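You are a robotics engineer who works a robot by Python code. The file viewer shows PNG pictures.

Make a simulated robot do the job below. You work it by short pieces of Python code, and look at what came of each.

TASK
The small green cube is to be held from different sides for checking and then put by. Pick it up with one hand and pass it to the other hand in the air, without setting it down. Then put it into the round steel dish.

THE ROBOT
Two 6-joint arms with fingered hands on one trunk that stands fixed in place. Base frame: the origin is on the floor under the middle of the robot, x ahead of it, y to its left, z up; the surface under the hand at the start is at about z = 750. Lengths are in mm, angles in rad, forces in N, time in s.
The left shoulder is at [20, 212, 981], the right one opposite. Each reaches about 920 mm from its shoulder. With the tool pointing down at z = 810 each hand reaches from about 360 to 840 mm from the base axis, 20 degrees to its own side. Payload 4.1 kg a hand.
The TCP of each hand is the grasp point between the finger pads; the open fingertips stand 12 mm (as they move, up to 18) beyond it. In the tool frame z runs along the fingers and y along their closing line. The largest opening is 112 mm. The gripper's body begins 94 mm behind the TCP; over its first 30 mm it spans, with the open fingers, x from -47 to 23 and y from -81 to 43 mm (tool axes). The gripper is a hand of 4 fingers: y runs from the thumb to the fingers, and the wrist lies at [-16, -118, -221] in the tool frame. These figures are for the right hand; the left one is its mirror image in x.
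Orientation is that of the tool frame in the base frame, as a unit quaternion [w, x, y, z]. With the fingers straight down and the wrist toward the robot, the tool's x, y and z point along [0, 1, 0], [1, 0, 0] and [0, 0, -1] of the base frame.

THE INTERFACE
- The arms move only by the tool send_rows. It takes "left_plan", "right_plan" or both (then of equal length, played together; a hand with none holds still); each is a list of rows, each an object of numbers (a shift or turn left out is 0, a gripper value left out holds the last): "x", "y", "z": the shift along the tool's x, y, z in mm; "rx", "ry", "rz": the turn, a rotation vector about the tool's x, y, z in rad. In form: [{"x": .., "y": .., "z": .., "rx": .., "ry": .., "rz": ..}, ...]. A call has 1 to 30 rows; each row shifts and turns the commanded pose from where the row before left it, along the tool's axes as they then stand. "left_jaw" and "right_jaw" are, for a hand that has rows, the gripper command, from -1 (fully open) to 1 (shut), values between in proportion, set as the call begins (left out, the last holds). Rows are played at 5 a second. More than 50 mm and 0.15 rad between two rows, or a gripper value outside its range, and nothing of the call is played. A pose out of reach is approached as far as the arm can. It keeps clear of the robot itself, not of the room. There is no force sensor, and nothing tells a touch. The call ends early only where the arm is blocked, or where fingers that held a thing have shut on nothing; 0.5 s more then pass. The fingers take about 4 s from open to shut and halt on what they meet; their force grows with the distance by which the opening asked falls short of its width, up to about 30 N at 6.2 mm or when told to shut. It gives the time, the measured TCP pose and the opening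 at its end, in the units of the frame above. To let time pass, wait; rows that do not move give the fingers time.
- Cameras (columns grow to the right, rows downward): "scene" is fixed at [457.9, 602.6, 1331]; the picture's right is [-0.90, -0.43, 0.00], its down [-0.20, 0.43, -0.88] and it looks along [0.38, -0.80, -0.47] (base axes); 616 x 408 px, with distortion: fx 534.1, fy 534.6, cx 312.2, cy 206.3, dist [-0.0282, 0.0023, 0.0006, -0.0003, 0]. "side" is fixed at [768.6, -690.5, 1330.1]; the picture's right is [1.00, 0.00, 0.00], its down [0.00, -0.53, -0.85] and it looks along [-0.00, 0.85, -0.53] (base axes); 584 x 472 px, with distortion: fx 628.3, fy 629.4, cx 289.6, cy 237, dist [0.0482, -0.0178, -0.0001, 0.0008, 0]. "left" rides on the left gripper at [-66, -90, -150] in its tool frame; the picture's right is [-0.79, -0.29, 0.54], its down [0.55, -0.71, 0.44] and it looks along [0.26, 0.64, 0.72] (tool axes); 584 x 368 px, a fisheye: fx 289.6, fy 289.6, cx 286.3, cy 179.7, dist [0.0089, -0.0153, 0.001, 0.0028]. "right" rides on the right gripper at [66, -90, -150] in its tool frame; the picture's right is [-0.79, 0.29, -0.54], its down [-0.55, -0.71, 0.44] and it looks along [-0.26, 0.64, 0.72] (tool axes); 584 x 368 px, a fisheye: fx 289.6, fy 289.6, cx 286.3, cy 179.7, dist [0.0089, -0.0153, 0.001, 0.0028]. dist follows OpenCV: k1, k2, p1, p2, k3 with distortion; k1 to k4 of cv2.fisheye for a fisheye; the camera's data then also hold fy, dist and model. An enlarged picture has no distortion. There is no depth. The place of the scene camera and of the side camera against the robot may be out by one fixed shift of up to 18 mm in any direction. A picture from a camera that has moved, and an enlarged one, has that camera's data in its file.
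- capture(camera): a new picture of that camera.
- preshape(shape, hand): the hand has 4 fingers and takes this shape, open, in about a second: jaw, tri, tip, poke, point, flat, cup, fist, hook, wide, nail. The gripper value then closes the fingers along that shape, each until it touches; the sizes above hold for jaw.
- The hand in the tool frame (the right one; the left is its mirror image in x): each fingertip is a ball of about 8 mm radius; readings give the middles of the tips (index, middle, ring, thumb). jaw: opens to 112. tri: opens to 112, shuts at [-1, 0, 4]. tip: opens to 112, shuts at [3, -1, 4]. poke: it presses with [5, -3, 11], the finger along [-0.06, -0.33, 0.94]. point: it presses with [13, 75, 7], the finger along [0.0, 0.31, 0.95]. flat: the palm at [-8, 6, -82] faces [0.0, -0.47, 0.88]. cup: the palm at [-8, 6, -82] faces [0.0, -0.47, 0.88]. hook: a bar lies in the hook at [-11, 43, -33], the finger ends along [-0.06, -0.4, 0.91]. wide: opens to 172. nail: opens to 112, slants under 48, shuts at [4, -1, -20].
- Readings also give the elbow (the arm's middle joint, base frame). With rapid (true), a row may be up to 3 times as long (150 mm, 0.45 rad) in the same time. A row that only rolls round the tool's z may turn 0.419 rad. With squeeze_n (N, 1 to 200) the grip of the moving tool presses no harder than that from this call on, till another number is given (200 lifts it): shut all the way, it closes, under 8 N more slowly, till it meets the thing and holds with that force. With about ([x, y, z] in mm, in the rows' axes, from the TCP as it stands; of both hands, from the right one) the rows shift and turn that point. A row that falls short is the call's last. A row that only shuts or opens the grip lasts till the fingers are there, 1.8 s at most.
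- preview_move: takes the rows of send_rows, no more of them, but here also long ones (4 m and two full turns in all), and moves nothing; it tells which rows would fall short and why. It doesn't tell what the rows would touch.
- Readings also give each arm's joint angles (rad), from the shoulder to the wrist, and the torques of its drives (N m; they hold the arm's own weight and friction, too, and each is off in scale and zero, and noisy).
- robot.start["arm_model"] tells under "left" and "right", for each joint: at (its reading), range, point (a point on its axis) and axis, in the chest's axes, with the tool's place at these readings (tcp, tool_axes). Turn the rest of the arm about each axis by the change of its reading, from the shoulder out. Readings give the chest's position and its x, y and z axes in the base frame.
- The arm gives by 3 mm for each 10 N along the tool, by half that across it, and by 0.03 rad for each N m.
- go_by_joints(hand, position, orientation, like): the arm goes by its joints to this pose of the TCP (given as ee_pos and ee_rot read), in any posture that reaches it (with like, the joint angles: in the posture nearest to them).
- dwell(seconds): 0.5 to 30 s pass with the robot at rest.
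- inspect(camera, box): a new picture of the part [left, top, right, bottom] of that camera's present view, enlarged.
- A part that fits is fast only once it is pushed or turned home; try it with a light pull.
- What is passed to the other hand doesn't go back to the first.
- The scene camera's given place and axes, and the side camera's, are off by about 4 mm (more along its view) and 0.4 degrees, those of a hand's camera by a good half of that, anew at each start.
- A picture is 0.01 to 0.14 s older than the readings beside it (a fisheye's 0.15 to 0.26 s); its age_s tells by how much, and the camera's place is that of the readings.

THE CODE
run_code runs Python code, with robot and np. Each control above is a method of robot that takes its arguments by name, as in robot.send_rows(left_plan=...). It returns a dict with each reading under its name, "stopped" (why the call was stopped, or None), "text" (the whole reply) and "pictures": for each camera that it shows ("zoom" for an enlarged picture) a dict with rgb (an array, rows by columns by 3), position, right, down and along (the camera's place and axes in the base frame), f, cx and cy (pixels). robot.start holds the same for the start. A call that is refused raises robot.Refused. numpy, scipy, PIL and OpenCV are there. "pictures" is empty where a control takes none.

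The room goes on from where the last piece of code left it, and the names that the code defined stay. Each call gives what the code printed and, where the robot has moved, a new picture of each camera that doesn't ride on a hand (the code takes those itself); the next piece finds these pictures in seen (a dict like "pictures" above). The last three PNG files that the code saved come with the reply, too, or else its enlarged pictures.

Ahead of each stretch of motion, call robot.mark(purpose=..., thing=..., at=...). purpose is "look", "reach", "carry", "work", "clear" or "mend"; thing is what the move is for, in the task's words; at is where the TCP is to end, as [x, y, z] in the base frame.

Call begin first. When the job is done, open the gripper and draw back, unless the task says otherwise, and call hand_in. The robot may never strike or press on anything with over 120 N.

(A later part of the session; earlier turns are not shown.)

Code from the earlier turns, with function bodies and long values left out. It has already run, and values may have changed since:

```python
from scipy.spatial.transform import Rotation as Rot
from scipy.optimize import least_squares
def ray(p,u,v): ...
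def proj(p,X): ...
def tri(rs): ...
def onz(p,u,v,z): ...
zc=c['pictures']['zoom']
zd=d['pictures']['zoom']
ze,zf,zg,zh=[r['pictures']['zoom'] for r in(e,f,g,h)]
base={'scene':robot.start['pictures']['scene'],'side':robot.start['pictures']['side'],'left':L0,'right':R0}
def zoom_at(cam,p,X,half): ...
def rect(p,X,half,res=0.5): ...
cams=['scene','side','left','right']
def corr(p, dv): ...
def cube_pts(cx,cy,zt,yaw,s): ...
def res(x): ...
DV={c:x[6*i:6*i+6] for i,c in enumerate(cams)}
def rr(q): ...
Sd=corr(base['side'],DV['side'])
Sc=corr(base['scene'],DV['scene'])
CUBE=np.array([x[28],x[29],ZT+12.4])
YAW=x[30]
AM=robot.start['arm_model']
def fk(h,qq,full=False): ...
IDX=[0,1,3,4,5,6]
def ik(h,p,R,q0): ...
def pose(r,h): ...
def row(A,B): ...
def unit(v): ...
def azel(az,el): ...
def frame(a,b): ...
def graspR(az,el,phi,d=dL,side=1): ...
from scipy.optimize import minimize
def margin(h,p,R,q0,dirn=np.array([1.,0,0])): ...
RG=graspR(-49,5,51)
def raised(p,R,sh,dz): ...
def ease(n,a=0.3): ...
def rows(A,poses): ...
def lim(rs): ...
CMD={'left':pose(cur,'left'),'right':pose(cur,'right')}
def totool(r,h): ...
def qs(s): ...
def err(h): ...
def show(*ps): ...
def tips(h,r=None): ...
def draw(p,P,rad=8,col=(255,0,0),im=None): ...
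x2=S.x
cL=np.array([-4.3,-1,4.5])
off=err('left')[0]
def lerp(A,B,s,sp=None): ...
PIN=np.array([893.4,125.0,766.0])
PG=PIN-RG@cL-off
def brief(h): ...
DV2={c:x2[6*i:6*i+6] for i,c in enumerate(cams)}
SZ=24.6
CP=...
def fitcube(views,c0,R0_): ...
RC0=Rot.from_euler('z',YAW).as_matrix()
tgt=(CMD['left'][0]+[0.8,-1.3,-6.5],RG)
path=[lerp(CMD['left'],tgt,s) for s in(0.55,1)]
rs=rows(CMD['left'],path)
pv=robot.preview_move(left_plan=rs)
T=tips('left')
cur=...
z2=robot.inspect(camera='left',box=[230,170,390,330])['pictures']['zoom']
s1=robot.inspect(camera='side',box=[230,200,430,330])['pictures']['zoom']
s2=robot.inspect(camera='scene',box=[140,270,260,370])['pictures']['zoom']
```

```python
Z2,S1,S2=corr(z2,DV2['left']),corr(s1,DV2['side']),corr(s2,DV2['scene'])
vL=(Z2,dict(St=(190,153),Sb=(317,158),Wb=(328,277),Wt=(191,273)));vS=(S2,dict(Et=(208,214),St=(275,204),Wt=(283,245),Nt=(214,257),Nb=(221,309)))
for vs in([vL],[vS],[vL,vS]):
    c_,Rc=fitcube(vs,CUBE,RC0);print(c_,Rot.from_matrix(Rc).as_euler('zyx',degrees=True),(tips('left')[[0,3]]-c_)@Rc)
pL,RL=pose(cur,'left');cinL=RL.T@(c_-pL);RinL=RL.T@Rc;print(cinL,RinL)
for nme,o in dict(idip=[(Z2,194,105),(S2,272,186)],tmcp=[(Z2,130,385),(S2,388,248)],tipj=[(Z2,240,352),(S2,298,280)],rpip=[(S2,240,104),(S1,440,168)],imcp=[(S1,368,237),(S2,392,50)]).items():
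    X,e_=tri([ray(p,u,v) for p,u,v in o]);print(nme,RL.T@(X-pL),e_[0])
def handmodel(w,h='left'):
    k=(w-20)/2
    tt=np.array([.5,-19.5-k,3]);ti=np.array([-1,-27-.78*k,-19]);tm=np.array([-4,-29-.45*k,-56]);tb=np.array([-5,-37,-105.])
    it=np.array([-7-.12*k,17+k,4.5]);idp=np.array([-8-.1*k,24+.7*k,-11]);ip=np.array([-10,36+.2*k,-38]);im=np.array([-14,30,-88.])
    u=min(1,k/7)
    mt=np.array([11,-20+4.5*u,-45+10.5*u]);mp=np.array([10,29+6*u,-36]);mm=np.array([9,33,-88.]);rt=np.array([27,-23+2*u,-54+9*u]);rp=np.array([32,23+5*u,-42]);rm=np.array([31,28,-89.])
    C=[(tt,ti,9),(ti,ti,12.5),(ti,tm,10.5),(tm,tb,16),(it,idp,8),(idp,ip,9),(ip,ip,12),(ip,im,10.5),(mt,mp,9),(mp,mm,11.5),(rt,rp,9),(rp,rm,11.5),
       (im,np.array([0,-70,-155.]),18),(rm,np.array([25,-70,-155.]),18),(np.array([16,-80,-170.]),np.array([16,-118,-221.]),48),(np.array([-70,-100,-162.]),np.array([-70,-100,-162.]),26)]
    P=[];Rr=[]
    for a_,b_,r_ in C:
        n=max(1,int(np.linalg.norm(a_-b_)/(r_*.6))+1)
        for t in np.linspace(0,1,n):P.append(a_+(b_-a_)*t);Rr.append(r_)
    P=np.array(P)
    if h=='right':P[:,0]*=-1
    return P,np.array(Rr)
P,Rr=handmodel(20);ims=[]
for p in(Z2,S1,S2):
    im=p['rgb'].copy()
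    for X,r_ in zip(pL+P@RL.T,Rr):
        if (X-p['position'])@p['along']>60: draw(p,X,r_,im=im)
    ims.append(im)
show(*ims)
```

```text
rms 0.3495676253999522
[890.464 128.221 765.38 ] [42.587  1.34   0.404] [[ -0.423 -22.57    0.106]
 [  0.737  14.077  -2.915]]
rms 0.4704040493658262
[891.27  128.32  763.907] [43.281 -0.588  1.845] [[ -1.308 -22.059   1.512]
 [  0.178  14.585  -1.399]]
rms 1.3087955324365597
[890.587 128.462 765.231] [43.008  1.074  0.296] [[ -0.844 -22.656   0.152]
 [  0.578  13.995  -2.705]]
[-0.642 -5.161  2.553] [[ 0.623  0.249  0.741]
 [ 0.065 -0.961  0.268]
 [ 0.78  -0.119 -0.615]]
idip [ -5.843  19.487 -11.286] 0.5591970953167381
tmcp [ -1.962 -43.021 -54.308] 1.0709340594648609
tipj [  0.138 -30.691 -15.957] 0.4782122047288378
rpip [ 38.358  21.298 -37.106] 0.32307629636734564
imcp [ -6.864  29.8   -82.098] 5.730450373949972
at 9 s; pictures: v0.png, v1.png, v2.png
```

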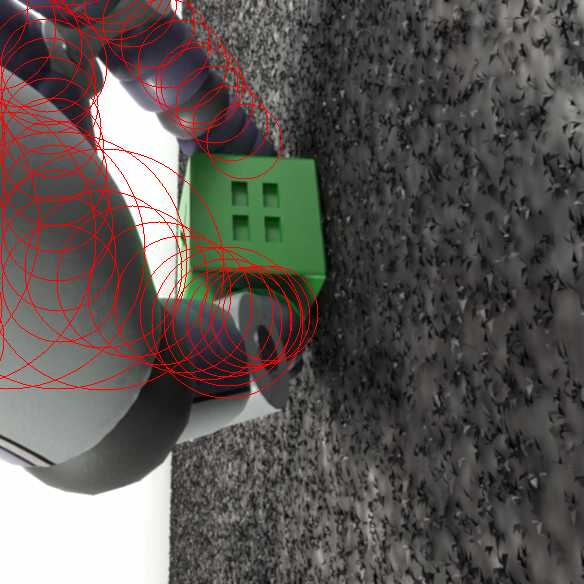

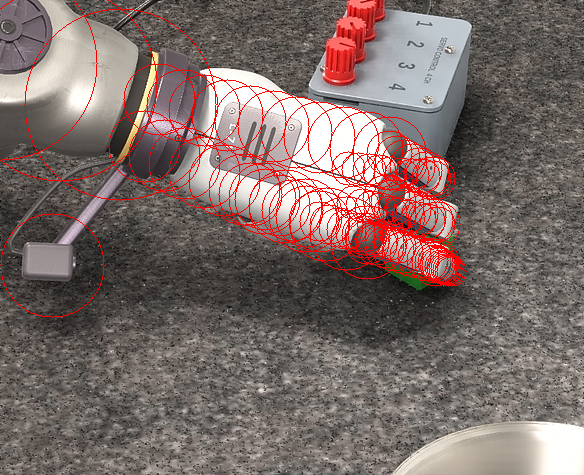

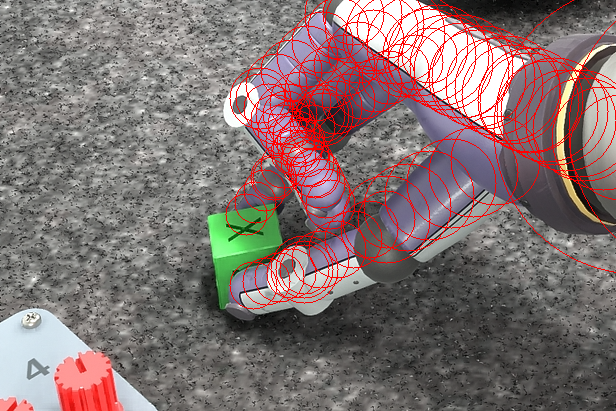

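```python
def handmodel(w,h='left'):
    k=(w-20)/2
    tt=np.array([1,-26-.9*k,4]);ti=np.array([0,-32-.66*k,-17]);tm=np.array([-3,-41-.2*k,-55]);tb=np.array([-5,-37,-105.])
    it=np.array([-6.5-.12*k,15.5+k,4.5]);idp=np.array([-6.5-.12*k,19.5+.8*k,-11]);ip=np.array([-10,30+.35*k,-37]);im=np.array([-13,30,-86.])
    u=min(1,k/7)
    mt=np.array([11,-20+4.5*u,-45+10.5*u]);mp=np.array([10,26+9*u,-33]);mm=np.array([9,33,-88.]);rt=np.array([27,-23+2*u,-54+9*u]);rp=np.array([31,21+6*u,-38]);rm=np.array([31,28,-89.])
    C=[(tt,ti,9),(ti,ti,12.5),(ti,tm,10.5),(tm,tb,16),(it,idp,8),(idp,ip,9),(ip,ip,12),(ip,im,10.5),(mt,mp,9),(mp,mm,11.5),(rt,rp,9),(rp,rm,11.5),
       (im+[3,-8,-8],np.array([0,-70,-155.]),16),(rm+[-3,-8,-8],np.array([25,-70,-155.]),16),(np.array([16,-85,-177.]),np.array([16,-118,-221.]),45),(np.array([-70,-100,-162.]),np.array([-70,-100,-162.]),22)]
    P=[];Rr=[]
    for a_,b_,r_ in C:
        n=max(1,int(np.linalg.norm(a_-b_)/(r_*.6))+1)
        for t in np.linspace(0,1,n):P.append(a_+(b_-a_)*t);Rr.append(r_)
    P=np.array(P)
    if h=='right':P[:,0]*=-1
    return P,np.array(Rr)
Zc,Zd,Zh=corr(zc,DV2['scene']),corr(zd,DV2['side']),corr(zh,DV2['right'])
DISH=tri([ray(Zc,305,249),ray(Zd,282,271),ray(Zh,307,350)])[0];print(DISH)
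def dishclear(p,R,w):
    P,Rr=handmodel(w,'right');X=p+P@R.T
    rho=np.linalg.norm(X[:,:2]-DISH[:2],axis=1);Q=np.stack([rho,X[:,2]-DISH[2]],1)
    a_=np.array([63,0.]);b_=np.array([73.5,29.5]);t=np.clip((Q-a_)@(b_-a_)/np.sum((b_-a_)**2),0,1)
    wall=np.linalg.norm(Q-a_-t[:,None]*(b_-a_),axis=1)-Rr
    fl=np.where(rho<70,Q[:,1]-Rr,X[:,2]-751-Rr)
    return wall.min(),fl.min(),(X[-1,2]-Rr[-1]-751)
dR=unit([0.249,0.961,0.119]);cR=np.array([0.6,-5,2.6])
qR0=np.array(AM['right']['at'])
def placepose(px,py,az,el,phi,side,up=0):
    R=graspR(az,el,phi,d=dR,side=side)
    return np.array([px,py,DISH[2]+12.4*(np.cos(np.radians(el))+abs(np.sin(np.radians(el))))+up])-R@cR,R
import time;t0=time.time()
for px in(884,892,900):
  for el in(0,8):
    for az in(55,62,69):
      for phi in(44,50,56):
        p,R=placepose(px,-124,az,el,phi,-1,2)
        qq,er=ik('right',p,R,[0.1,1.5,0,0.6,-2,0.2,1])
        m,qm=margin('right',p,R,qq)
        if m>2:print(px,el,az,phi,'m %.1f'%m,np.round(dishclear(p,R,38),1),qq[IDX],round(er,1))
print(time.time()-t0)
```

```text
[ 917.102 -119.434  763.427]
884 0 55 44 m 7.8 [-12.3  -2.   52.8] [ 0.02   1.569  0.4   -2.531 -0.105  1.316] 1.7
884 0 55 50 m 14.9 [-11.8  -2.1  34.5] [ 0.01   1.568  0.4   -2.838 -0.025  1.558] 11.2
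884 0 55 56 m 13.2 [-11.   -2.   15.8] [-0.     1.593  0.4   -2.862  0.072  1.521] 17.8
884 0 62 44 m 3.9 [-11.4  -2.   52.8] [ 0.034  1.576  0.4   -2.198 -0.217  0.928] 1.9
884 0 62 50 m 15.1 [-12.3  -2.1  34.5] [ 0.006  1.606  0.4   -1.881 -0.162  0.558] 12.7
884 0 62 56 m 9.0 [-11.9  -2.   15.8] [-0.073  1.483  0.4    1.029  0.105 -2.382] 3.5
884 0 69 50 m 9.2 [-11.2  -2.1  34.5] [ 0.046  1.598  0.4   -1.885 -0.314  0.498] 7.3
884 0 69 56 m 17.9 [-12.1  -2.   15.8] [ 0.025  1.628  0.4   -1.581 -0.304  0.141] 16.0
884 8 55 44 m 16.3 [-11.2  -4.3  40.9] [-0.121  1.489  0.543 -0.115 -0.069 -0.954] 0.0
884 8 55 50 m 9.7 [-10.5  -4.3  22.7] [-0.129  1.477  0.61   0.047 -0.201 -1.182] 0.0
884 8 55 56 m 12.2 [-9.9 -4.3  4.3] [-0.008  1.607  0.4   -2.862  0.152  1.624] 33.4
884 8 62 44 m 12.2 [-12.1  -4.3  40.9] [-0.05   1.456  0.713 -0.856 -0.238 -0.299] 0.0
884 8 62 50 m 19.6 [-11.4  -4.3  22.7] [-0.075  1.449  0.75  -0.523 -0.307 -0.686] 0.0
884 8 62 56 m 23.3 [-10.8  -4.3   4.3] [-0.085  1.455  0.782 -0.362 -0.409 -0.91 ] 0.0
884 8 69 44 m 2.6 [-11.7  -4.3  40.9] [ 0.038  1.505  0.615 -1.464 -0.362  0.22 ] 0.0
884 8 69 50 m 12.7 [-12.5  -4.3  22.7] [-0.006  1.459  0.756 -0.983 -0.39  -0.313] 0.0
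884 8 69 56 m 19.3 [-11.9  -4.3   4.3] [-0.024  1.455  0.807 -0.743 -0.467 -0.61 ] 0.0
892 0 55 50 m 6.9 [-9.8 -2.1 34.5] [-0.014  1.604  0.4   -2.205 -0.009  0.936] 9.7
892 0 55 56 m 5.3 [-9.6 -2.  15.8] [-0.001  1.594  0.4   -2.862  0.082  1.521] 16.0
892 0 62 50 m 7.1 [-9.4 -2.1 34.5] [-0.01   1.616  0.4   -1.689 -0.144  0.372] 6.2
892 0 62 56 m 12.6 [-10.   -2.   15.8] [-0.111  1.515  0.583 -0.345 -0.172 -1.   ] 0.0
892 0 69 56 m 9.9 [-10.4  -2.   15.8] [ 0.015  1.632  0.4   -1.504 -0.289  0.067] 8.9
892 8 55 44 m 8.3 [-10.5  -4.3  40.9] [-0.113  1.553  0.447 -0.394 -0.04  -0.679] 0.0
892 8 55 56 m 9.9 [-9.5 -4.3  4.3] [-0.008  1.607  0.4   -2.862  0.159  1.625] 31.7
892 8 62 44 m 4.2 [-10.   -4.3  40.9] [-0.03   1.518  0.596 -1.106 -0.221 -0.054] 0.0
892 8 62 50 m 11.6 [-9.6 -4.3 22.7] [-0.068  1.498  0.652 -0.634 -0.268 -0.574] 0.0
892 8 62 56 m 15.3 [-9.  -4.3  4.3] [-0.082  1.499  0.686 -0.418 -0.361 -0.851] 0.0
892 8 69 50 m 4.7 [-10.2  -4.3  22.7] [ 0.008  1.521  0.625 -1.155 -0.368 -0.136] 0.0
892 8 69 56 m 11.3 [-8.8 -4.3  4.3] [-0.018  1.503  0.705 -0.834 -0.432 -0.514] 0.0
900 0 62 56 m 4.6 [-10.   -2.   15.8] [-0.1    1.589  0.452 -0.581 -0.125 -0.767] 0.0
900 8 55 56 m 7.8 [-9.6 -4.3  4.3] [-0.009  1.607  0.4   -2.862  0.165  1.625] 31.8
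900 8 62 50 m 3.6 [-9.6 -4.3 22.7] [-0.054  1.569  0.517 -0.85  -0.229 -0.36 ] 0.0
900 8 62 56 m 7.3 [-9.5 -4.3  4.3] [-0.077  1.558  0.563 -0.517 -0.306 -0.751] 0.0
900 8 69 56 m 3.3 [-9.3 -4.3  4.3] [-0.005  1.574  0.556 -0.996 -0.393 -0.345] 0.0
2.575653314590454
at 9 s; pictures: none, as the robot has not moved
```

```python
HM={w:handmodel(w,'right') for w in(20,32)}
def dish_vec(p,R):
    o=[];f=[]
    for w in(20,32):
        P,Rr=HM[w];X=p+P@R.T
        rho=np.linalg.norm(X[:,:2]-DISH[:2],axis=1);Q=np.stack([rho,X[:,2]-DISH[2]],1)
        a_=np.array([63,0.]);b_=np.array([73.5,29.5]);t=np.clip((Q-a_)@(b_-a_)/np.sum((b_-a_)**2),0,1)
        # height of each ball over the wall: treat everything outside the wall and under the rim as solid up to r=76
        dist=np.linalg.norm(Q-a_-t[:,None]*(b_-a_),axis=1)
        under=(Q[:,1]<29.5)&(Q[:,0]>63+Q[:,1]*10.5/29.5)
        under[-1]=False
        o.append(np.where(under,-dist,dist)-Rr);f.append(np.where(rho<70,Q[:,1]-Rr,X[:,2]-751-Rr-15))
    return np.concatenate(o),np.concatenate(f)
def full(v): qq=np.zeros(7);qq[IDX]=v[:6];return qq
def cube_at(p,R,off):
    d=R@dR;dn=unit(np.array([0,0,-1.])+d*d[2]);return p+R@cR+off*dn,np.degrees(np.arcsin(d[2]))
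def opt(v0,off,clear,tiltmax,sgn):
    def parts(v):
        p,R=fk('right',full(v));c,el=cube_at(p,R,off);return p,R,c,el
    def cost(v):
        p,R,c,el=parts(v);return (c[2]-DISH[2]-12.3)/50+(el/60)**2*.2
    def con(v):
        p,R,c,el=parts(v);w,f=dish_vec(p,R);e=np.radians(el)
        return np.r_[w-clear,f-1,42-np.linalg.norm(c[:2]-DISH[:2]),c[2]-DISH[2]-12.3*(np.cos(e)+np.sin(e)),c[2]-DISH[2]-12.3*(np.cos(e)-np.sin(e)),tiltmax-el,tiltmax+el]/50
    b=[(-1,1),(0.5,2),(0.3,2),(-2.75,2.75),(0.12,1.9) if sgn>0 else(-1.9,-0.12),(-2.9,2.9)]
    s=minimize(cost,v0,constraints={'type':'ineq','fun':con},bounds=b,method='SLSQP',options=dict(maxiter=80))
    return s,parts(s.x),con(s.x).min()*50
t0=time.time();sols=[]
for j5 in(-2.4,-1.6,-0.8,0,0.8):
  for roll in(-1.2,-0.6,0,0.6,1.2):
    for sgn in(1,-1):
        v0=np.array([-0.05,1.5,0.55,j5,0.3*sgn,-j5+roll])
        s,(p,R,c,el),mc=opt(v0,3,3,30,sgn)
        if mc>-0.3: sols.append((c[2]-DISH[2]-12.3,el,c,s.x,R))
sols.sort(key=lambda s:s[0])
for h_,el,c,v,R in sols[:30]:
    d=R@dR;print('%.1f el %.1f az %.0f'%(h_,el,np.degrees(np.arctan2(d[1],d[0]))),c.round(1),v,'xz %.2f'%R[2,0])
print(time.time()-t0)
```

```text
3.4 el 16.9 az -29 [ 898.4 -145.5  779.2] [-0.054  1.605  0.423 -1.668  0.389  2.203] xz 0.59
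3.4 el 16.9 az -29 [ 898.4 -145.5  779.2] [-0.054  1.605  0.423 -1.668  0.389  2.203] xz 0.59
3.4 el 16.9 az -29 [ 898.4 -145.5  779.2] [-0.054  1.605  0.423 -1.668  0.389  2.203] xz 0.59
3.4 el 16.9 az -29 [ 898.4 -145.5  779.2] [-0.054  1.605  0.423 -1.668  0.389  2.203] xz 0.59
3.4 el 16.9 az -29 [ 898.4 -145.5  779.2] [-0.054  1.605  0.423 -1.668  0.389  2.203] xz 0.59
3.4 el 16.9 az -29 [ 898.4 -145.5  779.2] [-0.054  1.605  0.423 -1.668  0.389  2.203] xz 0.59
3.4 el 16.9 az -29 [ 898.4 -145.5  779.2] [-0.054  1.605  0.423 -1.668  0.389  2.203] xz 0.59
3.4 el 16.9 az -29 [ 898.4 -145.5  779.2] [-0.054  1.605  0.423 -1.668  0.389  2.203] xz 0.59
5.9 el 6.7 az -41 [ 888.8 -150.5  781.6] [-0.091  1.568  0.45  -1.397  0.5    2.23 ] xz 0.68
5.9 el 6.7 az -41 [ 888.8 -150.5  781.6] [-0.091  1.568  0.45  -1.397  0.5    2.23 ] xz 0.68
6.7 el -12.3 az 68 [ 900.  -120.7  782.4] [-0.03   1.595  0.445 -1.696 -0.12   0.1  ] xz -0.85
6.8 el -12.3 az 68 [ 900.1 -120.7  782.6] [-0.03   1.596  0.443 -1.699 -0.12   0.103] xz -0.85
6.8 el -12.3 az 68 [ 900.1 -120.7  782.6] [-0.03   1.596  0.443 -1.699 -0.12   0.103] xz -0.85
6.8 el -12.3 az 68 [ 900.1 -120.7  782.6] [-0.03   1.596  0.443 -1.699 -0.12   0.103] xz -0.85
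6.8 el -12.3 az 68 [ 900.1 -120.7  782.6] [-0.03   1.596  0.443 -1.699 -0.12   0.103] xz -0.85
6.8 el -12.3 az 68 [ 900.1 -120.7  782.6] [-0.03   1.596  0.443 -1.699 -0.12   0.103] xz -0.85
6.8 el -12.3 az 68 [ 900.1 -120.7  782.6] [-0.03   1.596  0.443 -1.698 -0.12   0.103] xz -0.85
7.9 el -15.6 az 58 [ 895.9 -123.8  783.6] [-0.11   1.642  0.365 -1.463  0.12  -0.079] xz -0.85
7.9 el -15.6 az 58 [ 895.9 -123.8  783.6] [-0.11   1.642  0.365 -1.461  0.12  -0.081] xz -0.85
7.9 el -15.6 az 58 [ 895.9 -123.8  783.6] [-0.11   1.642  0.365 -1.462  0.12  -0.08 ] xz -0.85
7.9 el -15.6 az 58 [ 895.9 -123.8  783.6] [-0.11   1.642  0.365 -1.461  0.12  -0.081] xz -0.85
7.9 el -15.6 az 58 [ 895.9 -123.8  783.6] [-0.11   1.642  0.365 -1.461  0.12  -0.081] xz -0.85
7.9 el -15.6 az 58 [ 895.9 -123.8  783.6] [-0.11   1.642  0.365 -1.461  0.12  -0.081] xz -0.85
7.9 el -15.6 az 58 [ 895.9 -123.8  783.6] [-0.11   1.642  0.365 -1.461  0.12  -0.081] xz -0.85
7.9 el -15.6 az 58 [ 895.9 -123.8  783.6] [-0.11   1.642  0.365 -1.461  0.12  -0.081] xz -0.85
13.4 el 15.2 az -21 [ 897.5 -145.6  789.1] [ 0.12   1.622  0.3   -2.303 -0.12   2.9  ] xz 0.78
14.6 el 21.8 az -10 [ 896.9 -131.5  790.4] [ 0.083  1.638  0.3   -1.98  -0.12   2.361] xz 0.67
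14.6 el 21.8 az -10 [ 896.9 -131.5  790.4] [ 0.083  1.638  0.3   -1.98  -0.12   2.361] xz 0.67
14.6 el 21.8 az -10 [ 896.9 -131.5  790.4] [ 0.083  1.638  0.3   -1.98  -0.12   2.361] xz 0.67
14.6 el 21.8 az -10 [ 896.9 -131.5  790.4] [ 0.083  1.638  0.3   -1.98  -0.12   2.361] xz 0.67
7.919188976287842
at 9 s; pictures: none, as the robot has not moved
```

```python
h_,el,cD,vD,RD=sols[0];qD=full(vD)
d=RD@dR;dn=unit(np.array([0,0,-1.])+d*d[2]);dnR=RD.T@dn;print(dnR,np.degrees(np.arccos(dnR@frame(dR,np.array([0,0,1.]))[:,1])))
FR=frame(dR,dnR)   # cube axes in the right tool frame
from scipy.spatial.distance import cdist
def hh(pl,Rl,wl,pr,Rr_,wr):
    A,ra=handmodel(wl);B,rb=handmodel(wr,'right')
    return (cdist(pl+A@Rl.T,pr+B@Rr_.T)-ra[:,None]-rb[None]).min()
G=Rot.create_group('O').as_matrix().round()
opts=[]
qL=np.array(cur['left_joint angles'])
for gi,g_ in enumerate(G):
    if abs(g_[1,0])>.5: continue
    Rrel=RinL@g_@FR.T;prel=cinL-Rrel@(cR+2*dnR)
    cl=[hh(np.zeros(3),np.eye(3),wl,prel,Rrel,wr) for wl,wr in[(20,20),(20,44),(40,20)]]
    print(gi,g_[:,0],g_[:,1],'zR in L',Rrel[:,2].round(2),'yR',Rrel[:,1].round(2),np.round(cl,1))
    opts.append((gi,prel,Rrel,min(cl)))
W=np.array([1.5,1.5,1.2,1,1,.8])
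def hopt(prel,Rrel,v0):
    def f(v):
        pl,Rl=fk('left',full(v[:6]));pr,Rr_=fk('right',full(v[6:]));c=pl+Rl@cinL
        return np.r_[(pl+Rl@prel-pr),200*Rot.from_matrix(Rr_.T@Rl@Rrel).as_rotvec(),W*(v[:6]-qL[IDX]),W*(v[6:]-qR0[IDX])*.8,W*(v[6:]-qD[IDX]),(c-[760,-10,930])/[80,60,30]]
    lo=np.array([-2,-1.2,.6,-2.7,.3,-2.8]*2);hi=np.array([2,1.9,2.4,2.7,1.8,2.8]*2)
    return least_squares(f,np.clip(v0,lo+.01,hi-.01),bounds=(lo,hi),max_nfev=150)
rng=np.random.default_rng(0);HO={}
t0=time.time()
for gi,prel,Rrel,cl in opts:
    if cl<0: continue
    best=None
    for k in range(4):
        s=hopt(prel,Rrel,np.r_[0,1,1.2,-1.8,.7,1.2,0,1,1.2,-1.5,.7,1.4]+(rng.normal(size=12)*np.array([.1,.1,.1,.8,.3,1]*2) if k else 0))
        if best is None or s.cost<best.cost:best=s
    pl,Rl=fk('left',full(best.x[:6]));HO[gi]=(prel,Rrel,best.x)
    print(gi,'cl %.1f cost %.2f'%(cl,best.cost),best.x.round(2),(pl+Rl@cinL).round(0))
print(time.time()-t0)
```

```text
[-0.542  0.037  0.839] 32.28015155242705
0 [1. 0. 0.] [ 0. -1.  0.] zR in L [-0.53  0.67  0.52] yR [0.79 0.17 0.59] [-33.1 -33.1 -33.1]
1 [-1.  0.  0.] [0. 1. 0.] zR in L [-0.26 -0.96  0.13] yR [-0.39 -0.02 -0.92] [-18.1 -16.8 -19.1]
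2 [-1.  0.  0.] [ 0. -1.  0.] zR in L [ 0.11  0.94 -0.32] yR [-0.81 -0.1  -0.58] [-1.2  4.4  1. ]
3 [1. 0. 0.] [0. 1. 0.] zR in L [ 0.68 -0.66 -0.33] yR [ 0.41 -0.05  0.91] [0.1 3.2 3.7]
5 [0. 0. 1.] [-1.  0.  0.] zR in L [-0.57  0.49 -0.66] yR [ 0.76 -0.01 -0.65] [9.2 9.3 9.4]
6 [ 0.  0. -1.] [1. 0. 0.] zR in L [0.3  0.53 0.79] yR [-0.62 -0.52  0.59] [-70.4 -70.4 -70.4]
8 [ 0.  0. -1.] [-1.  0.  0.] zR in L [-0.48 -0.6  -0.64] yR [-0.8  0.   0.6] [8.9 9.8 6.7]
11 [0. 0. 1.] [1. 0. 0.] zR in L [ 0.74 -0.42  0.52] yR [ 0.67  0.52 -0.53] [-15.4 -18.2 -16.1]
12 [1. 0. 0.] [0. 0. 1.] zR in L [ 0.56  0.74 -0.36] yR [ 0.69 -0.19  0.69] [4.9 5.4 4.8]
13 [ 0.  0. -1.] [0. 1. 0.] zR in L [ 0.45 -0.8   0.39] yR [-0.87 -0.31  0.37] [-13.7 -14.9 -15.1]
16 [0. 0. 1.] [-0.  1.  0.] zR in L [-0.03 -0.81 -0.59] yR [ 0.89  0.24 -0.38] [8.1 7.4 7. ]
17 [ 1.  0. -0.] [-0.  0. -1.] zR in L [-0.42 -0.73  0.55] yR [0.5  0.32 0.8 ] [-22.4 -24.1 -23. ]
18 [-1.  0.  0.] [0. 0. 1.] zR in L [ 0.68 -0.29 -0.67] yR [-0.64  0.21 -0.74] [ 7.1 10.8 12.6]
19 [-1.  0.  0.] [-0.  0. -1.] zR in L [-0.83  0.28  0.49] yR [-0.56 -0.34 -0.76] [-17.3 -14.8 -12.1]
20 [0. 0. 1.] [ 0. -1.  0.] zR in L [0.21 0.87 0.44] yR [ 0.53  0.28 -0.8 ] [-25.1 -21.6 -25.9]
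21 [ 0.  0. -1.] [-0. -1.  0.] zR in L [-0.63  0.74 -0.24] yR [-0.55 -0.21  0.81] [ 2.5 -0.4  2. ]
3 cl 0.1 cost 10.84 [-0.31  0.77  1.74 -2.7   0.3   2.14  0.07  1.24  0.6   0.97  1.4   0.66] [649. -35. 931.]
5 cl 9.2 cost 6.30 [-0.36  1.87  0.6  -2.7   1.74 -0.29 -0.54  1.14  0.82 -0.74  1.42  2.36] [673. -13. 930.]
8 cl 6.7 cost 6.73 [-0.51  1.85  0.6  -2.7   1.8   1.56 -0.46  1.2   0.66 -0.85  1.28  0.35] [679. -91. 927.]
12 cl 4.8 cost 5.14 [-0.31  1.76  0.6  -2.58  1.27 -1.15 -0.46  1.27  0.88 -1.53  1.04  2.06] [792. -17. 929.]
16 cl 7.0 cost 27.53 [-1.25  1.5   1.92 -1.14  1.8  -1.01 -0.65  1.21  1.4  -0.46  1.8   0.07] [364. -87. 882.]
18 cl 7.1 cost 27.76 [-1.22  1.55  1.65 -1.34  1.8   0.02 -0.62  1.19  1.47 -0.41  1.8  -0.79] [ 375. -126.  880.]
6.967027187347412
at 9 s; pictures: none, as the robot has not moved
```

```python
def hopt(prel,Rrel,v0,sl=1,sr=1,tg=[720,-10,960],sg=[100,100,70]):
    def f(v):
        pl,Rl=fk('left',full(v[:6]));pr,Rr_=fk('right',full(v[6:]));c=pl+Rl@cinL
        return np.r_[(pl+Rl@prel-pr),200*Rot.from_matrix(Rr_.T@Rl@Rrel).as_rotvec(),W*(v[:6]-qL[IDX]),W*(v[6:]-qR0[IDX])*.8,W*(v[6:]-qD[IDX]),(c-tg)/sg]
    lo=np.array([-2,-1.2,.7,-2.62,.3 if sl>0 else -1.75,-2.8,-2,-1.2,.85,-2.62,.3 if sr>0 else -1.75,-2.8]);hi=np.array([2,1.8,2.4,2.62,1.75 if sl>0 else -.3,2.8,2,1.8,2.4,2.62,1.75 if sr>0 else -.3,2.8])
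    return least_squares(f,np.clip(v0,lo+.01,hi-.01),bounds=(lo,hi),max_nfev=200)
def seen_by(cam,c,spheres):
    P,Rr=spheres;d=unit(cam-c);t=np.clip((P-c)@d,0,np.linalg.norm(cam-c)-45);m=t>14
    return (np.linalg.norm(P-c-t[:,None]*d,axis=1)-Rr)[m].min()
def describe(v):
    pl,Rl,JL=fk('left',full(v[:6]),True);pr,Rr_,JR=fk('right',full(v[6:]),True);c=pl+Rl@cinL
    A,ra=handmodel(20);B,rb=handmodel(44,'right');sp=(np.vstack([pl+A@Rl.T,pr+B@Rr_.T]),np.r_[ra,rb])
    print('   cube',c.round(0),'L elbow',JL[3].round(0),'wrist',JL[5].round(0),'R elbow',JR[3].round(0),'wrist',JR[5].round(0),'lowest %.0f'%(sp[0][:,2]-sp[1]).min())
    print('   zL',Rl[:,2].round(2),'yL',Rl[:,1].round(2),'zR',Rr_[:,2].round(2),'yR',Rr_[:,1].round(2),'view',np.round([seen_by(cp,c,sp) for cp in(Sc['position'],Sd['position'],pl+Rl@[-66,-90,-150],pr+Rr_@[66,-90,-150])],0))
HO2={}
for gi in(5,8,12):
  for sl in(1,-1):
    prel,Rrel,v=HO[gi];best=None
    for k in range(6):
        s=hopt(prel,Rrel,v+(rng.normal(size=12)*np.array([.2,.3,.3,1,.3,1]*2) if k else 0),sl)
        if best is None or s.cost<best.cost:best=s
    HO2[gi,sl]=best.x
    print(gi,sl,'cost %.2f'%best.cost,best.x.round(2));describe(best.x)
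```

```text
5 1 cost 6.07 [-0.45  1.8   0.7  -2.62  1.75 -0.23 -0.54  1.09  0.85 -0.79  1.5   2.39]
   cube [664. -47. 956.] L elbow [339.  26. 921.] wrist [ 516. -173.  797.] R elbow [ 318.  -93. 1174.] wrist [ 590.   20. 1188.] lowest 753
   zL [0.18 0.48 0.86] yL [ 0.97  0.04 -0.23] zR [ 0.27  0.2  -0.94] yR [-0.02 -0.98 -0.21] view [-1. -3.  5.  6.]
5 -1 cost 12.02 [ 0.02  1.34  0.7  -2.1  -1.06 -2.56 -0.1   0.96  0.91  0.76  0.96  2.8 ]
   cube [737. -44. 953.] L elbow [ 390.  238. 1025.] wrist [683. 199. 990.] R elbow [ 345. -244. 1163.] wrist [ 614. -230. 1072.] lowest 880
   zL [-0.11 -0.98  0.19] yL [ 0.57 -0.22 -0.8 ] zR [ 0.81  0.56 -0.19] yR [-0.56  0.62 -0.56] view [-10.  -9.   5.   6.]
8 1 cost 6.74 [-0.65  1.8   0.7  -2.62  1.75  1.61 -0.37  1.07  0.85 -0.88  1.33  0.44]
   cube [ 653. -173.  941.] L elbow [302. -31. 942.] wrist [ 446. -261.  829.] R elbow [ 340. -145. 1163.] wrist [ 627.  -74. 1172.] lowest 784
   zL [0.74 0.66 0.11] yL [ 0.27 -0.44  0.86] zR [-0.35 -0.45 -0.82] yR [ 0.94 -0.09 -0.34] view [15. -7.  5.  6.]
8 -1 cost 5.99 [ 0.07  1.42  0.7  -1.8  -1.55 -0.73 -0.32  0.93  1.05 -0.26  0.75  1.75]
   cube [720. -23. 955.] L elbow [393. 242. 990.] wrist [683. 225. 927.] R elbow [ 323. -184. 1198.] wrist [ 607. -135. 1151.] lowest 833
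   zL [ 0.56 -0.8   0.23] yL [-0.81 -0.58 -0.05] zR [ 0.2   0.79 -0.58] yR [ 0.47 -0.6  -0.65] view [ 1. -9.  5.  6.]
12 1 cost 5.33 [-0.36  1.69  0.7  -2.51  1.3  -1.08 -0.48  1.24  0.9  -1.57  1.11  2.02]
   cube [785. -28. 954.] L elbow [362.  63. 951.] wrist [ 573. -117.  852.] R elbow [ 343.  -83. 1118.] wrist [ 600.   65. 1100.] lowest 807
   zL [0.67 0.08 0.74] yL [ 0.62  0.5  -0.61] zR [ 0.45 -0.14 -0.88] yR [ 0.64 -0.64  0.43] view [9. 3. 5. 6.]
12 -1 cost 6.58 [-0.13  1.13  0.7  -2.62 -0.87  1.39 -0.36  1.52  1.11 -2.62  1.53  0.07]
   cube [738. -15. 950.] L elbow [ 369.  213. 1114.] wrist [ 649.  126. 1138.] R elbow [ 370.  -84. 1010.] wrist [536. 101. 852.] lowest 807
   zL [ 0.4  -0.13 -0.91] yL [ 0.12 -0.97  0.19] zR [ 0.46 -0.57  0.68] yR [ 0.89  0.23 -0.4 ] view [-10.  -1.   5.   6.]
at 9 s; pictures: none, as the robot has not moved
```

```python
for gi in(16,18,8,5):
  for sl in(-1,):
    prel,Rrel,v=HO[gi];best=None
    for k in range(8):
        s=hopt(prel,Rrel,HO2[8,-1]+(rng.normal(size=12)*np.array([.2,.3,.3,1,.3,1.3]*2) if k else 0),sl,tg=[740,0,930],sg=[100,70,50])
        if best is None or s.cost<best.cost:best=s
    HO2[gi,sl]=best.x
    print(gi,sl,'cost %.2f'%best.cost,best.x.round(2));describe(best.x)
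def cubeclear(h,p,R,w,c,Rc):
    P,Rr=handmodel(w,h);X=(p+P@R.T-c)@Rc
    return (np.linalg.norm(np.maximum(abs(X)-12.3,0),axis=1)-Rr).min()
for gi in(8,16,18,5):
    prel,Rrel,v=HO[gi]
    print(gi,'right in',[(t,round(hh(np.zeros(3),np.eye(3),20,prel-Rrel@frame(dR,np.array([0,0,1.]))[:,1]*t,Rrel,46),1),round(cubeclear('right',prel-Rrel@frame(dR,np.array([0,0,1.]))[:,1]*t,Rrel,46,cinL,RinL),1)) for t in(0,10,20,40)])
    zl=frame(RinL[:,1],np.array([0,0,1.]))[:,1]
    print('  left out',[(t,round(hh(-zl*t,np.eye(3),42,prel,Rrel,20),1),round(cubeclear('left',-zl*t,np.eye(3),42,cinL,RinL),1)) for t in(0,10,20,40)])
```

```text
16 -1 cost 7.25 [ 0.07  1.63  0.7  -1.34 -1.75  1.88 -0.29  0.97  0.92  0.07  1.03  0.78]
   cube [634.   1. 932.] L elbow [388. 217. 916.] wrist [657. 206. 789.] R elbow [ 333. -185. 1183.] wrist [ 616. -146. 1137.] lowest 744
   zL [-0.44 -0.86  0.26] yL [ 0.74 -0.18  0.65] zR [-0.36  0.67 -0.65] yR [ 0.8  -0.14 -0.58] view [16. -6.  5.  2.]
18 -1 cost 9.39 [ 0.05  1.67  0.77 -1.34 -1.75  2.8  -0.35  0.96  0.9   0.08  0.94 -0.29]
   cube [636.  -1. 934.] L elbow [387. 204. 907.] wrist [642. 178. 757.] R elbow [ 326. -169. 1192.] wrist [ 608. -116. 1157.] lowest 713
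   zL [-0.45 -0.52  0.73] yL [ 0.77 -0.64  0.02] zR [-0.23  0.15 -0.96] yR [ 0.79  0.61 -0.1 ] view [8. 8. 5. 6.]
8 -1 cost 5.99 [ 0.1   1.46  0.7  -1.79 -1.56 -0.79 -0.32  0.98  1.05 -0.27  0.7   1.73]
   cube [724.  -7. 928.] L elbow [392. 250. 973.] wrist [680. 239. 898.] R elbow [ 331. -175. 1185.] wrist [ 612. -121. 1125.] lowest 805
   zL [ 0.58 -0.78  0.24] yL [-0.79 -0.61 -0.06] zR [ 0.19  0.79 -0.59] yR [ 0.5  -0.59 -0.64] view [ 0. -9.  5.  6.]
5 -1 cost 7.08 [-0.    1.66  0.7  -1.01 -1.34  2.78 -0.29  0.99  1.02  0.13  0.67  2.55]
   cube [749.  -0. 930.] L elbow [387. 187. 915.] wrist [648. 171. 775.] R elbow [ 338. -182. 1176.] wrist [ 611. -134. 1093.] lowest 731
   zL [-0.05 -0.67  0.74] yL [ 0.93 -0.29 -0.2 ] zR [ 0.69  0.69 -0.23] yR [-0.24 -0.08 -0.97] view [ 8. 16.  5.  6.]
8 right in [(0, np.float64(9.8), np.float64(10.4)), (10, np.float64(14.1), np.float64(10.4)), (20, np.float64(17.8), np.float64(11.2)), (40, np.float64(30.5), np.float64(20.8))]
  left out [(0, np.float64(6.7), np.float64(8.5)), (10, np.float64(16.1), np.float64(8.5)), (20, np.float64(15.5), np.float64(8.8)), (40, np.float64(22.5), np.float64(17.2))]
16 right in [(0, np.float64(6.7), np.float64(10.4)), (10, np.float64(8.1), np.float64(10.4)), (20, np.float64(12.7), np.float64(11.2)), (40, np.float64(20.0), np.float64(20.8))]
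  left out [(0, np.float64(7.0), np.float64(8.5)), (10, np.float64(11.9), np.float64(8.5)), (20, np.float64(15.0), np.float64(8.8)), (40, np.float64(27.7), np.float64(17.2))]
18 right in [(0, np.float64(10.8), np.float64(10.4)), (10, np.float64(17.6), np.float64(10.4)), (20, np.float64(22.1), np.float64(11.2)), (40, np.float64(31.5), np.float64(20.8))]
  left out [(0, np.float64(12.0), np.float64(8.5)), (10, np.float64(14.6), np.float64(8.5)), (20, np.float64(14.1), np.float64(8.8)), (40, np.float64(19.9), np.float64(17.2))]
5 right in [(0, np.float64(9.3), np.float64(10.4)), (10, np.float64(16.9), np.float64(10.4)), (20, np.float64(18.3), np.float64(11.2)), (40, np.float64(25.8), np.float64(20.8))]
  left out [(0, np.float64(9.4), np.float64(8.5)), (10, np.float64(17.5), np.float64(8.5)), (20, np.float64(21.6), np.float64(8.8)), (40, np.float64(28.6), np.float64(17.2))]
at 9 s; pictures: none, as the robot has not moved
```

```python
prel,Rrel,_=HO[8];g8=G[8]
v=hopt(prel,Rrel,HO2[8,-1],-1,tg=[730,0,945],sg=[100,70,40]).x;print(v.round(2));describe(v)
qLH,qRH=full(v[:6]),full(v[6:])
pRH,RRH=fk('right',qRH);appR=frame(dR,np.array([0,0,1.]))[:,1]
pRpre=pRH-RRH@appR*65
qRpre,er=ik('right',pRpre,RRH,qRH);print(pRpre,qRpre,er)
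def ikfree(h,p,R,q0):
    def f(v):
        pp,RR=fk(h,full(v));return np.r_[pp-p,200*Rot.from_matrix(R.T@RR).as_rotvec()]
    s=least_squares(f,np.array(q0)[IDX],method='lm');return full(s.x),np.linalg.norm(s.fun)
qLs,er=ikfree('left',*CMD['left'],qL);print(qLs,er,qL)
def sm(t): t=np.clip(t,0,1);return t*t*(3-2*t)
def trap(t,a=.2):
    tt=np.linspace(0,1,2001);v=np.minimum(1,np.minimum(tt,1-tt)/a);s=np.cumsum(v);s/=s[-1];return np.interp(t,tt,s)
N=26;QL=[];QR=[]
for i in range(1,N+1):
    t=i/N;s=trap((t-0.1)/0.9)
    qq=qLs+(qLH-qLs)*s;qq[3]=qLs[3]+(qLH[3]-qLs[3])*sm((t-.03)/.6)
    zc_=765+(fk('left',qLH)[0][2]-765)*trap(t/.75,.2)
    for _ in range(8):
        p,R=fk('left',qq);qq[1]+=((p+R@cinL)[2]-zc_)/800
    QL.append(qq);QR.append(qR0+(qRpre-qR0)*trap(t,.3))
PL=[fk('left',qq) for qq in QL];PR=[fk('right',qq) for qq in QR]
A,ra=handmodel(20)
for qq,(p,R),(p2,R2) in zip(QL,PL,PR): print(qq[IDX].round(2),(p+R@cinL).round(0),'low %.0f'%((p+A@R.T)[:,2]-ra).min(),p2.round(0),'hh %.0f'%hh(p,R,20,p2,R2,50))
rl,rr_=rows(CMD['left'],PL),rows(CMD['right'],PR);print(lim(rl),lim(rr_))
print(robot.preview_move(left_plan=rl,right_plan=rr_)['text'])
for dq in(1.0,-1.0):
    ex=[fk('left',qLH+np.r_[np.zeros(6),dq*k]) for k in(1,2,3)]
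    print(dq,robot.preview_move(left_plan=rows(CMD['left'],PL+ex))['text'].split('\n')[0])
```

```text
[ 0.09  1.44  0.7  -1.8  -1.56 -0.77 -0.33  0.95  1.05 -0.28  0.71  1.75]
   cube [723.  -7. 944.] L elbow [392. 250. 982.] wrist [681. 239. 914.] R elbow [ 327. -176. 1192.] wrist [ 609. -121. 1138.] lowest 821
   zL [ 0.57 -0.78  0.24] yL [-0.8  -0.6  -0.06] zR [ 0.2   0.79 -0.58] yR [ 0.5  -0.59 -0.64] view [  0. -10.   5.   6.]
[717.629 -68.477 976.787] [-0.273  0.858  0.     1.061 -0.219  0.783  1.641] 1.7660084486320576e-13
[-0.019  1.633  0.     0.414 -2.455  0.162  1.215] 5.043771291071275e-13 [-0.016  1.623  0.     0.428 -2.512  0.164  1.274]
[-0.02  1.63  0.41 -2.46  0.16  1.21] [891. 130. 766.] low 753 [ 593. -276. 1000.] hh 346
[-0.02  1.62  0.42 -2.46  0.16  1.21] [892. 132. 771.] low 757 [ 595. -274.  999.] hh 345
[-0.02  1.61  0.43 -2.45  0.16  1.21] [894. 134. 778.] low 764 [ 597. -271.  999.] hh 343
[-0.02  1.58  0.45 -2.45  0.14  1.19] [895. 137. 788.] low 775 [ 601. -267.  999.] hh 342
[-0.02  1.55  0.47 -2.43  0.11  1.15] [897. 139. 800.] low 786 [ 606. -261.  998.] hh 341
[-0.01  1.52  0.49 -2.41  0.05  1.08] [897. 140. 811.] low 799 [ 611. -254.  997.] hh 341
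[-0.01  1.48  0.51 -2.38 -0.03  1.  ] [895. 138. 823.] low 811 [ 618. -246.  996.] hh 342
[-0.    1.44  0.54 -2.35 -0.12  0.89] [893. 134. 834.] low 823 [ 626. -236.  995.] hh 339
[ 0.01  1.41  0.57 -2.31 -0.21  0.78] [888. 128. 846.] low 834 [ 634. -225.  994.] hh 325
[ 0.01  1.37  0.6  -2.28 -0.3   0.68] [883. 121. 857.] low 845 [ 642. -214.  993.] hh 305
[ 0.02  1.34  0.62 -2.24 -0.4   0.57] [876. 113. 868.] low 856 [ 649. -203.  992.] hh 285
[ 0.02  1.32  0.64 -2.21 -0.49  0.47] [869. 104. 880.] low 867 [ 657. -191.  991.] hh 265
[ 0.03  1.3   0.67 -2.17 -0.58  0.36] [860.  95. 891.] low 878 [ 664. -180.  990.] hh 244
[ 0.04  1.28  0.68 -2.14 -0.67  0.26] [851.  84. 903.] low 889 [ 671. -168.  988.] hh 224
[ 0.04  1.27  0.69 -2.1  -0.77  0.15] [842.  74. 914.] low 900 [ 678. -156.  987.] hh 200
[ 0.05  1.26  0.7  -2.07 -0.86  0.04] [832.  63. 925.] low 908 [ 684. -144.  986.] hh 176
[ 0.05  1.27  0.7  -2.03 -0.95 -0.06] [821.  52. 934.] low 905 [ 690. -132.  985.] hh 153
[ 0.06  1.28  0.7  -2.   -1.04 -0.17] [809.  40. 940.] low 899 [ 696. -120.  983.] hh 132
[ 0.07  1.3   0.7  -1.96 -1.13 -0.27] [796.  29. 943.] low 889 [ 702. -108.  982.] hh 110
[ 0.07  1.32  0.7  -1.93 -1.23 -0.38] [781.  17. 943.] low 876 [706. -97. 981.] hh 86
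[ 0.08  1.35  0.7  -1.89 -1.32 -0.49] [766.   7. 943.] low 861 [710. -89. 979.] hh 66
[ 0.08  1.38  0.7  -1.86 -1.41 -0.59] [751.   0. 943.] low 847 [713. -81. 979.] hh 54
[ 0.09  1.4   0.7  -1.83 -1.47 -0.67] [739.  -4. 943.] low 836 [715. -76. 978.] hh 49
[ 0.09  1.42  0.7  -1.81 -1.52 -0.72] [730.  -6. 943.] low 827 [716. -72. 977.] hh 49
[ 0.09  1.43  0.7  -1.8  -1.55 -0.76] [725.  -7. 943.] low 822 [717. -69. 977.] hh 50
[ 0.09  1.44  0.7  -1.8  -1.56 -0.77] [723.  -7. 943.] low 821 [718. -68. 977.] hh 49
(np.float64(18.3921149507235), np.float64(0.1211319572622673)) (np.float64(13.766359865926937), np.float64(0.0815119550357563))
every row is in reach
left fingertips at the last pose, as now bent (base frame): [[708.0, -24.0, 936.0], [705.0, 40.0, 943.0], [699.0, 53.0, 957.0], [733.0, 0.0, 945.0]]
right fingertips at the last pose, as now bent (base frame): [[759.0, -101.0, 941.0], [740.0, -105.0, 928.0], [720.0, -112.0, 919.0], [686.0, -29.0, 1017.0]]
1.0 every row is in reach
-1.0 left hand would fall short: row 29 (row 29: joint 6 at its end (1 is at the shoulder); short by 17.0 mm and 0.454 rad; another posture of the arm reaches the last pose)
at 9 s; pictures: scene, side
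```

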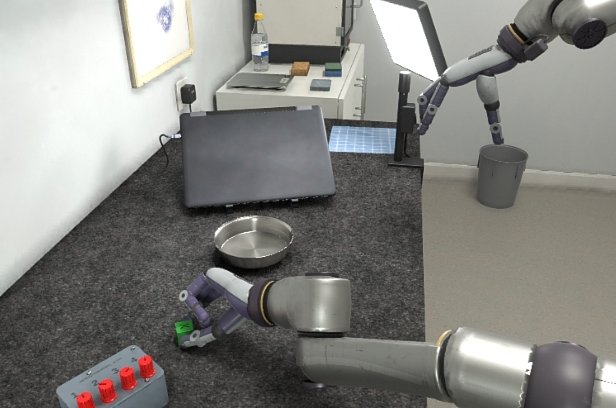

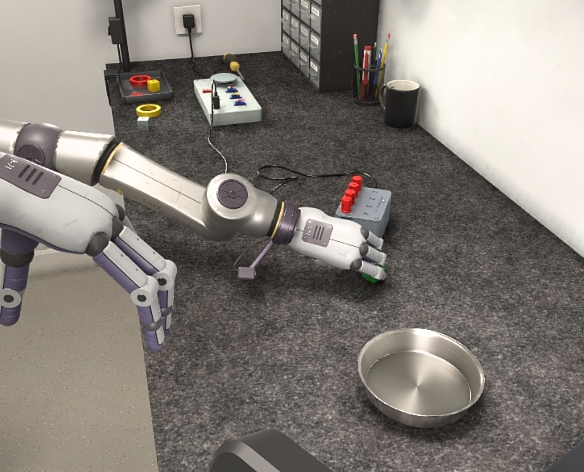

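```python
robot.mark(purpose='carry',thing='small green cube',at=[float(v_) for v_ in PL[-1][0].round(0)])
r=robot.preshape(shape='tip',hand='right');print(r['left_width'],r['right_fingertips'])
cur=robot.send_rows(left_plan=rl,right_plan=rr_,right_jaw=0.12);CMD['left']=PL[-1];CMD['right']=PR[-1]
print(cur['text']);print(err('left'),err('right'))
pL,RL=pose(cur,'left');cW=pL+RL@cinL
def zoom(cam,X,half):
    p=robot.capture(camera=cam)['pictures'][cam] if cam in('left','right') else base[cam]
    u,v_=proj(corr(p,DV2[cam]),X)[0];H,W_=p['rgb'].shape[:2]
    z=robot.inspect(camera=cam,box=[int(max(0,u-half)),int(max(0,v_-half)),int(min(W_,u+half)),int(min(H,v_+half))])['pictures']['zoom']
    return corr(z,DV2[cam])
zl,zr,zs,zd_=zoom('left',cW,60),zoom('right',cW,60),zoom('scene',cW,45),zoom('side',cW,55)
for p in(zl,zr,zs,zd_): print({k:tuple(proj(p,cW+RL@RinL@X)[0].round(0).astype(int).tolist()) for k,X in CP.items()})
show(zl,zr,np.vstack([zs['rgb'][:,:584],zd_['rgb']]))
```

```text
19.5 [[12.5, 63.0, 4.3], [-11.0, -15.2, -32.3], [-26.5, -19.3, -38.4], [0.3, -63.4, 2.5]]
time_s: 15.5
left_ee_pos: [716.6, -8.0, 942.8]
left_ee_rot: [0.333, 0.539, -0.297, 0.714]
left_width: 19.7
left_shape: tip
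left_fingertips: [[-6.7, 16.6, 4.5], [10.4, -20.2, -54.8], [28.2, -24.0, -63.0], [-0.6, -18.5, 3.2]]
left_joint angles: [0.094, 1.422, 0.0, 0.733, -1.796, -1.559, -0.787]
left_joint torques: [-8.68, -21.72, 0.24, -7.92, 0.89, -0.71, -0.07]
left_elbow: [389.1, 248.9, 986.1]
right_ee_pos: [716.1, -69.4, 977.9]
right_ee_rot: [-0.41, 0.869, 0.189, 0.203]
right_width: 49.0
right_shape: tip
right_fingertips: [[9.3, 31.4, 5.5], [-10.9, -16.3, -35.2], [-27.0, -22.1, -45.6], [0.6, -33.6, 3.2]]
right_joint angles: [-0.274, 0.855, 0.0, 1.061, -0.22, 0.787, 1.642]
right_joint torques: [-9.26, -21.36, 0.19, -5.78, -1.26, -0.78, -0.21]
right_elbow: [311.7, -207.7, 1214.2]
left joints allow a turn about the tool's z of: [1.571, -0.175]
right joints allow a turn about the tool's z of: [0.349, -0.524]
chest position: [0.5, -0.3, 981.8]
chest axes: [[1.0, 0.0, 0.0], [0.0, 1.0, 0.0], [0.0, 0.0, 1.0]]
(array([-0.762,  0.267, -0.129]), array([-0.002, -0.003,  0.   ])) (array([-1.529, -0.923,  1.113]), array([-0.002,  0.001,  0.   ]))
{'Eb': (350, 237), 'Et': (191, 232), 'Nb': (365, 394), 'Nt': (193, 391), 'Wb': (401, 322), 'Wt': (209, 317), 'Sb': (381, 155), 'St': (206, 149)}
{'Eb': (386, 173), 'Et': (373, 303), 'Nb': (259, 171), 'Nt': (237, 301), 'Wb': (279, 220), 'Wt': (260, 342), 'Sb': (396, 222), 'St': (385, 344)}
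{'Eb': (324, 180), 'Et': (361, 168), 'Nb': (256, 174), 'Nt': (292, 163), 'Wb': (256, 251), 'Wt': (293, 241), 'Sb': (324, 255), 'St': (362, 246)}
{'Eb': (307, 278), 'Et': (245, 217), 'Nb': (365, 226), 'Nt': (304, 166), 'Wb': (343, 261), 'Wt': (284, 203), 'Sb': (287, 312), 'St': (227, 252)}
at 15 s; pictures: scene, side, v0.png, v1.png, v2.png
```

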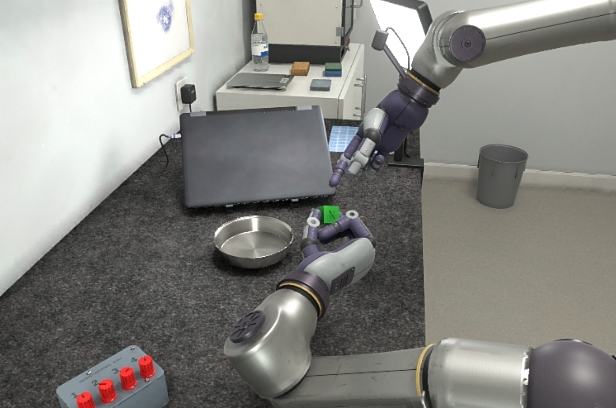

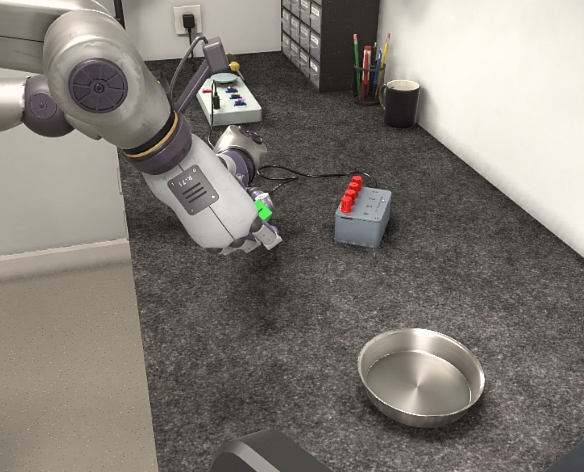

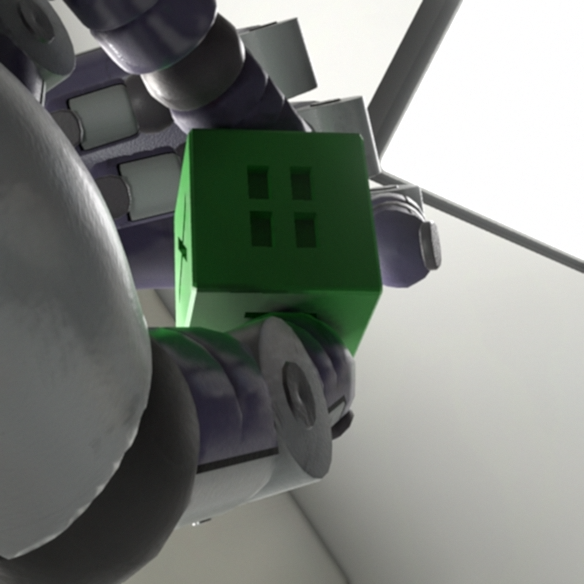

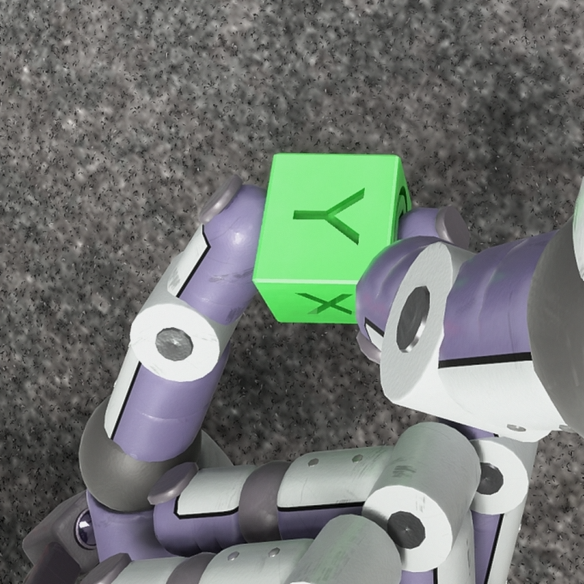

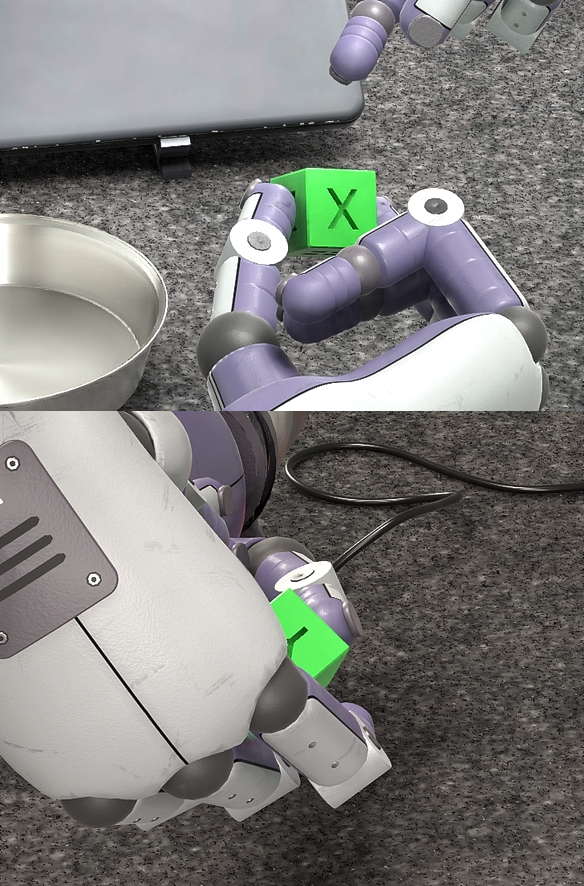

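```python
vl=(zl,dict(St=(188,129),Sb=(362,133),Wb=(384,291),Wt=(192,290)))
vr=(zr,dict(Nb=(273,153),Eb=(400,155),Nt=(251,281),Wt=(276,323),Sb=(412,203)))
vs=(zs,dict(Nt=(305,168),Et=(376,171),Wt=(306,247),Nb=(270,180)))
pR,RR=pose(cur,'right')
fits=[]
for vv in([vl],[vr],[vs],[vl,vr],[vl,vr,vs]):
    c_,Rc=fitcube(vv,cW,RL@RinL);fits.append((c_,Rc))
    print(c_,'inL',RL.T@(c_-pL),'inR',RR.T@(c_-pR),np.degrees(Rot.from_matrix((RL@RinL).T@Rc).as_rotvec()))
def draw_hand(p,h,w,pp,R,im=None,col=(255,0,0),sel=None):
    im=p['rgb'].copy() if im is None else im
    P,Rr=handmodel(w,h)
    for X,r_,lz in zip(pp+P@R.T,Rr,P[:,2]):
        if lz>2: draw(p,X,r_,col,im=im)
    return im
show(*[draw_hand(p,'right',49,pR,RR,draw_hand(p,'left',20,pL,RL),(255,255,0)) for p in(zl,zr,zs)])
```

```text
rms 0.2707994421488967
[718.92   -7.112 942.834] inL [-0.285 -2.384  0.641] inR [ -5.326 -13.214  70.102] [-0.693  0.679  3.276]
rms 0.35430424939128113
[723.011 -12.096 943.608] inL [-1.115 -2.692  7.073] inR [-2.28  -8.729 66.529] [-0.562 -0.665  1.356]
rms 0.3776006776648051
[713.446   1.379 947.836] inL [ 6.954 -3.459 -7.935] inR [ -6.044 -24.133  72.812] [-2.245  0.467  0.887]
rms 7.1699705032772
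[721.005 -13.751 946.112] inL [ 1.446 -0.264  7.829] inR [ -2.973 -10.333  63.37 ] [0.138 4.767 5.003]
rms 8.837099340527768
[720.685 -11.272 943.428] inL [-0.704 -1.325  5.054] inR [ -4.205 -10.254  66.824] [0.184 5.182 3.062]
at 15 s; pictures: v0.png, v1.png, v2.png
```

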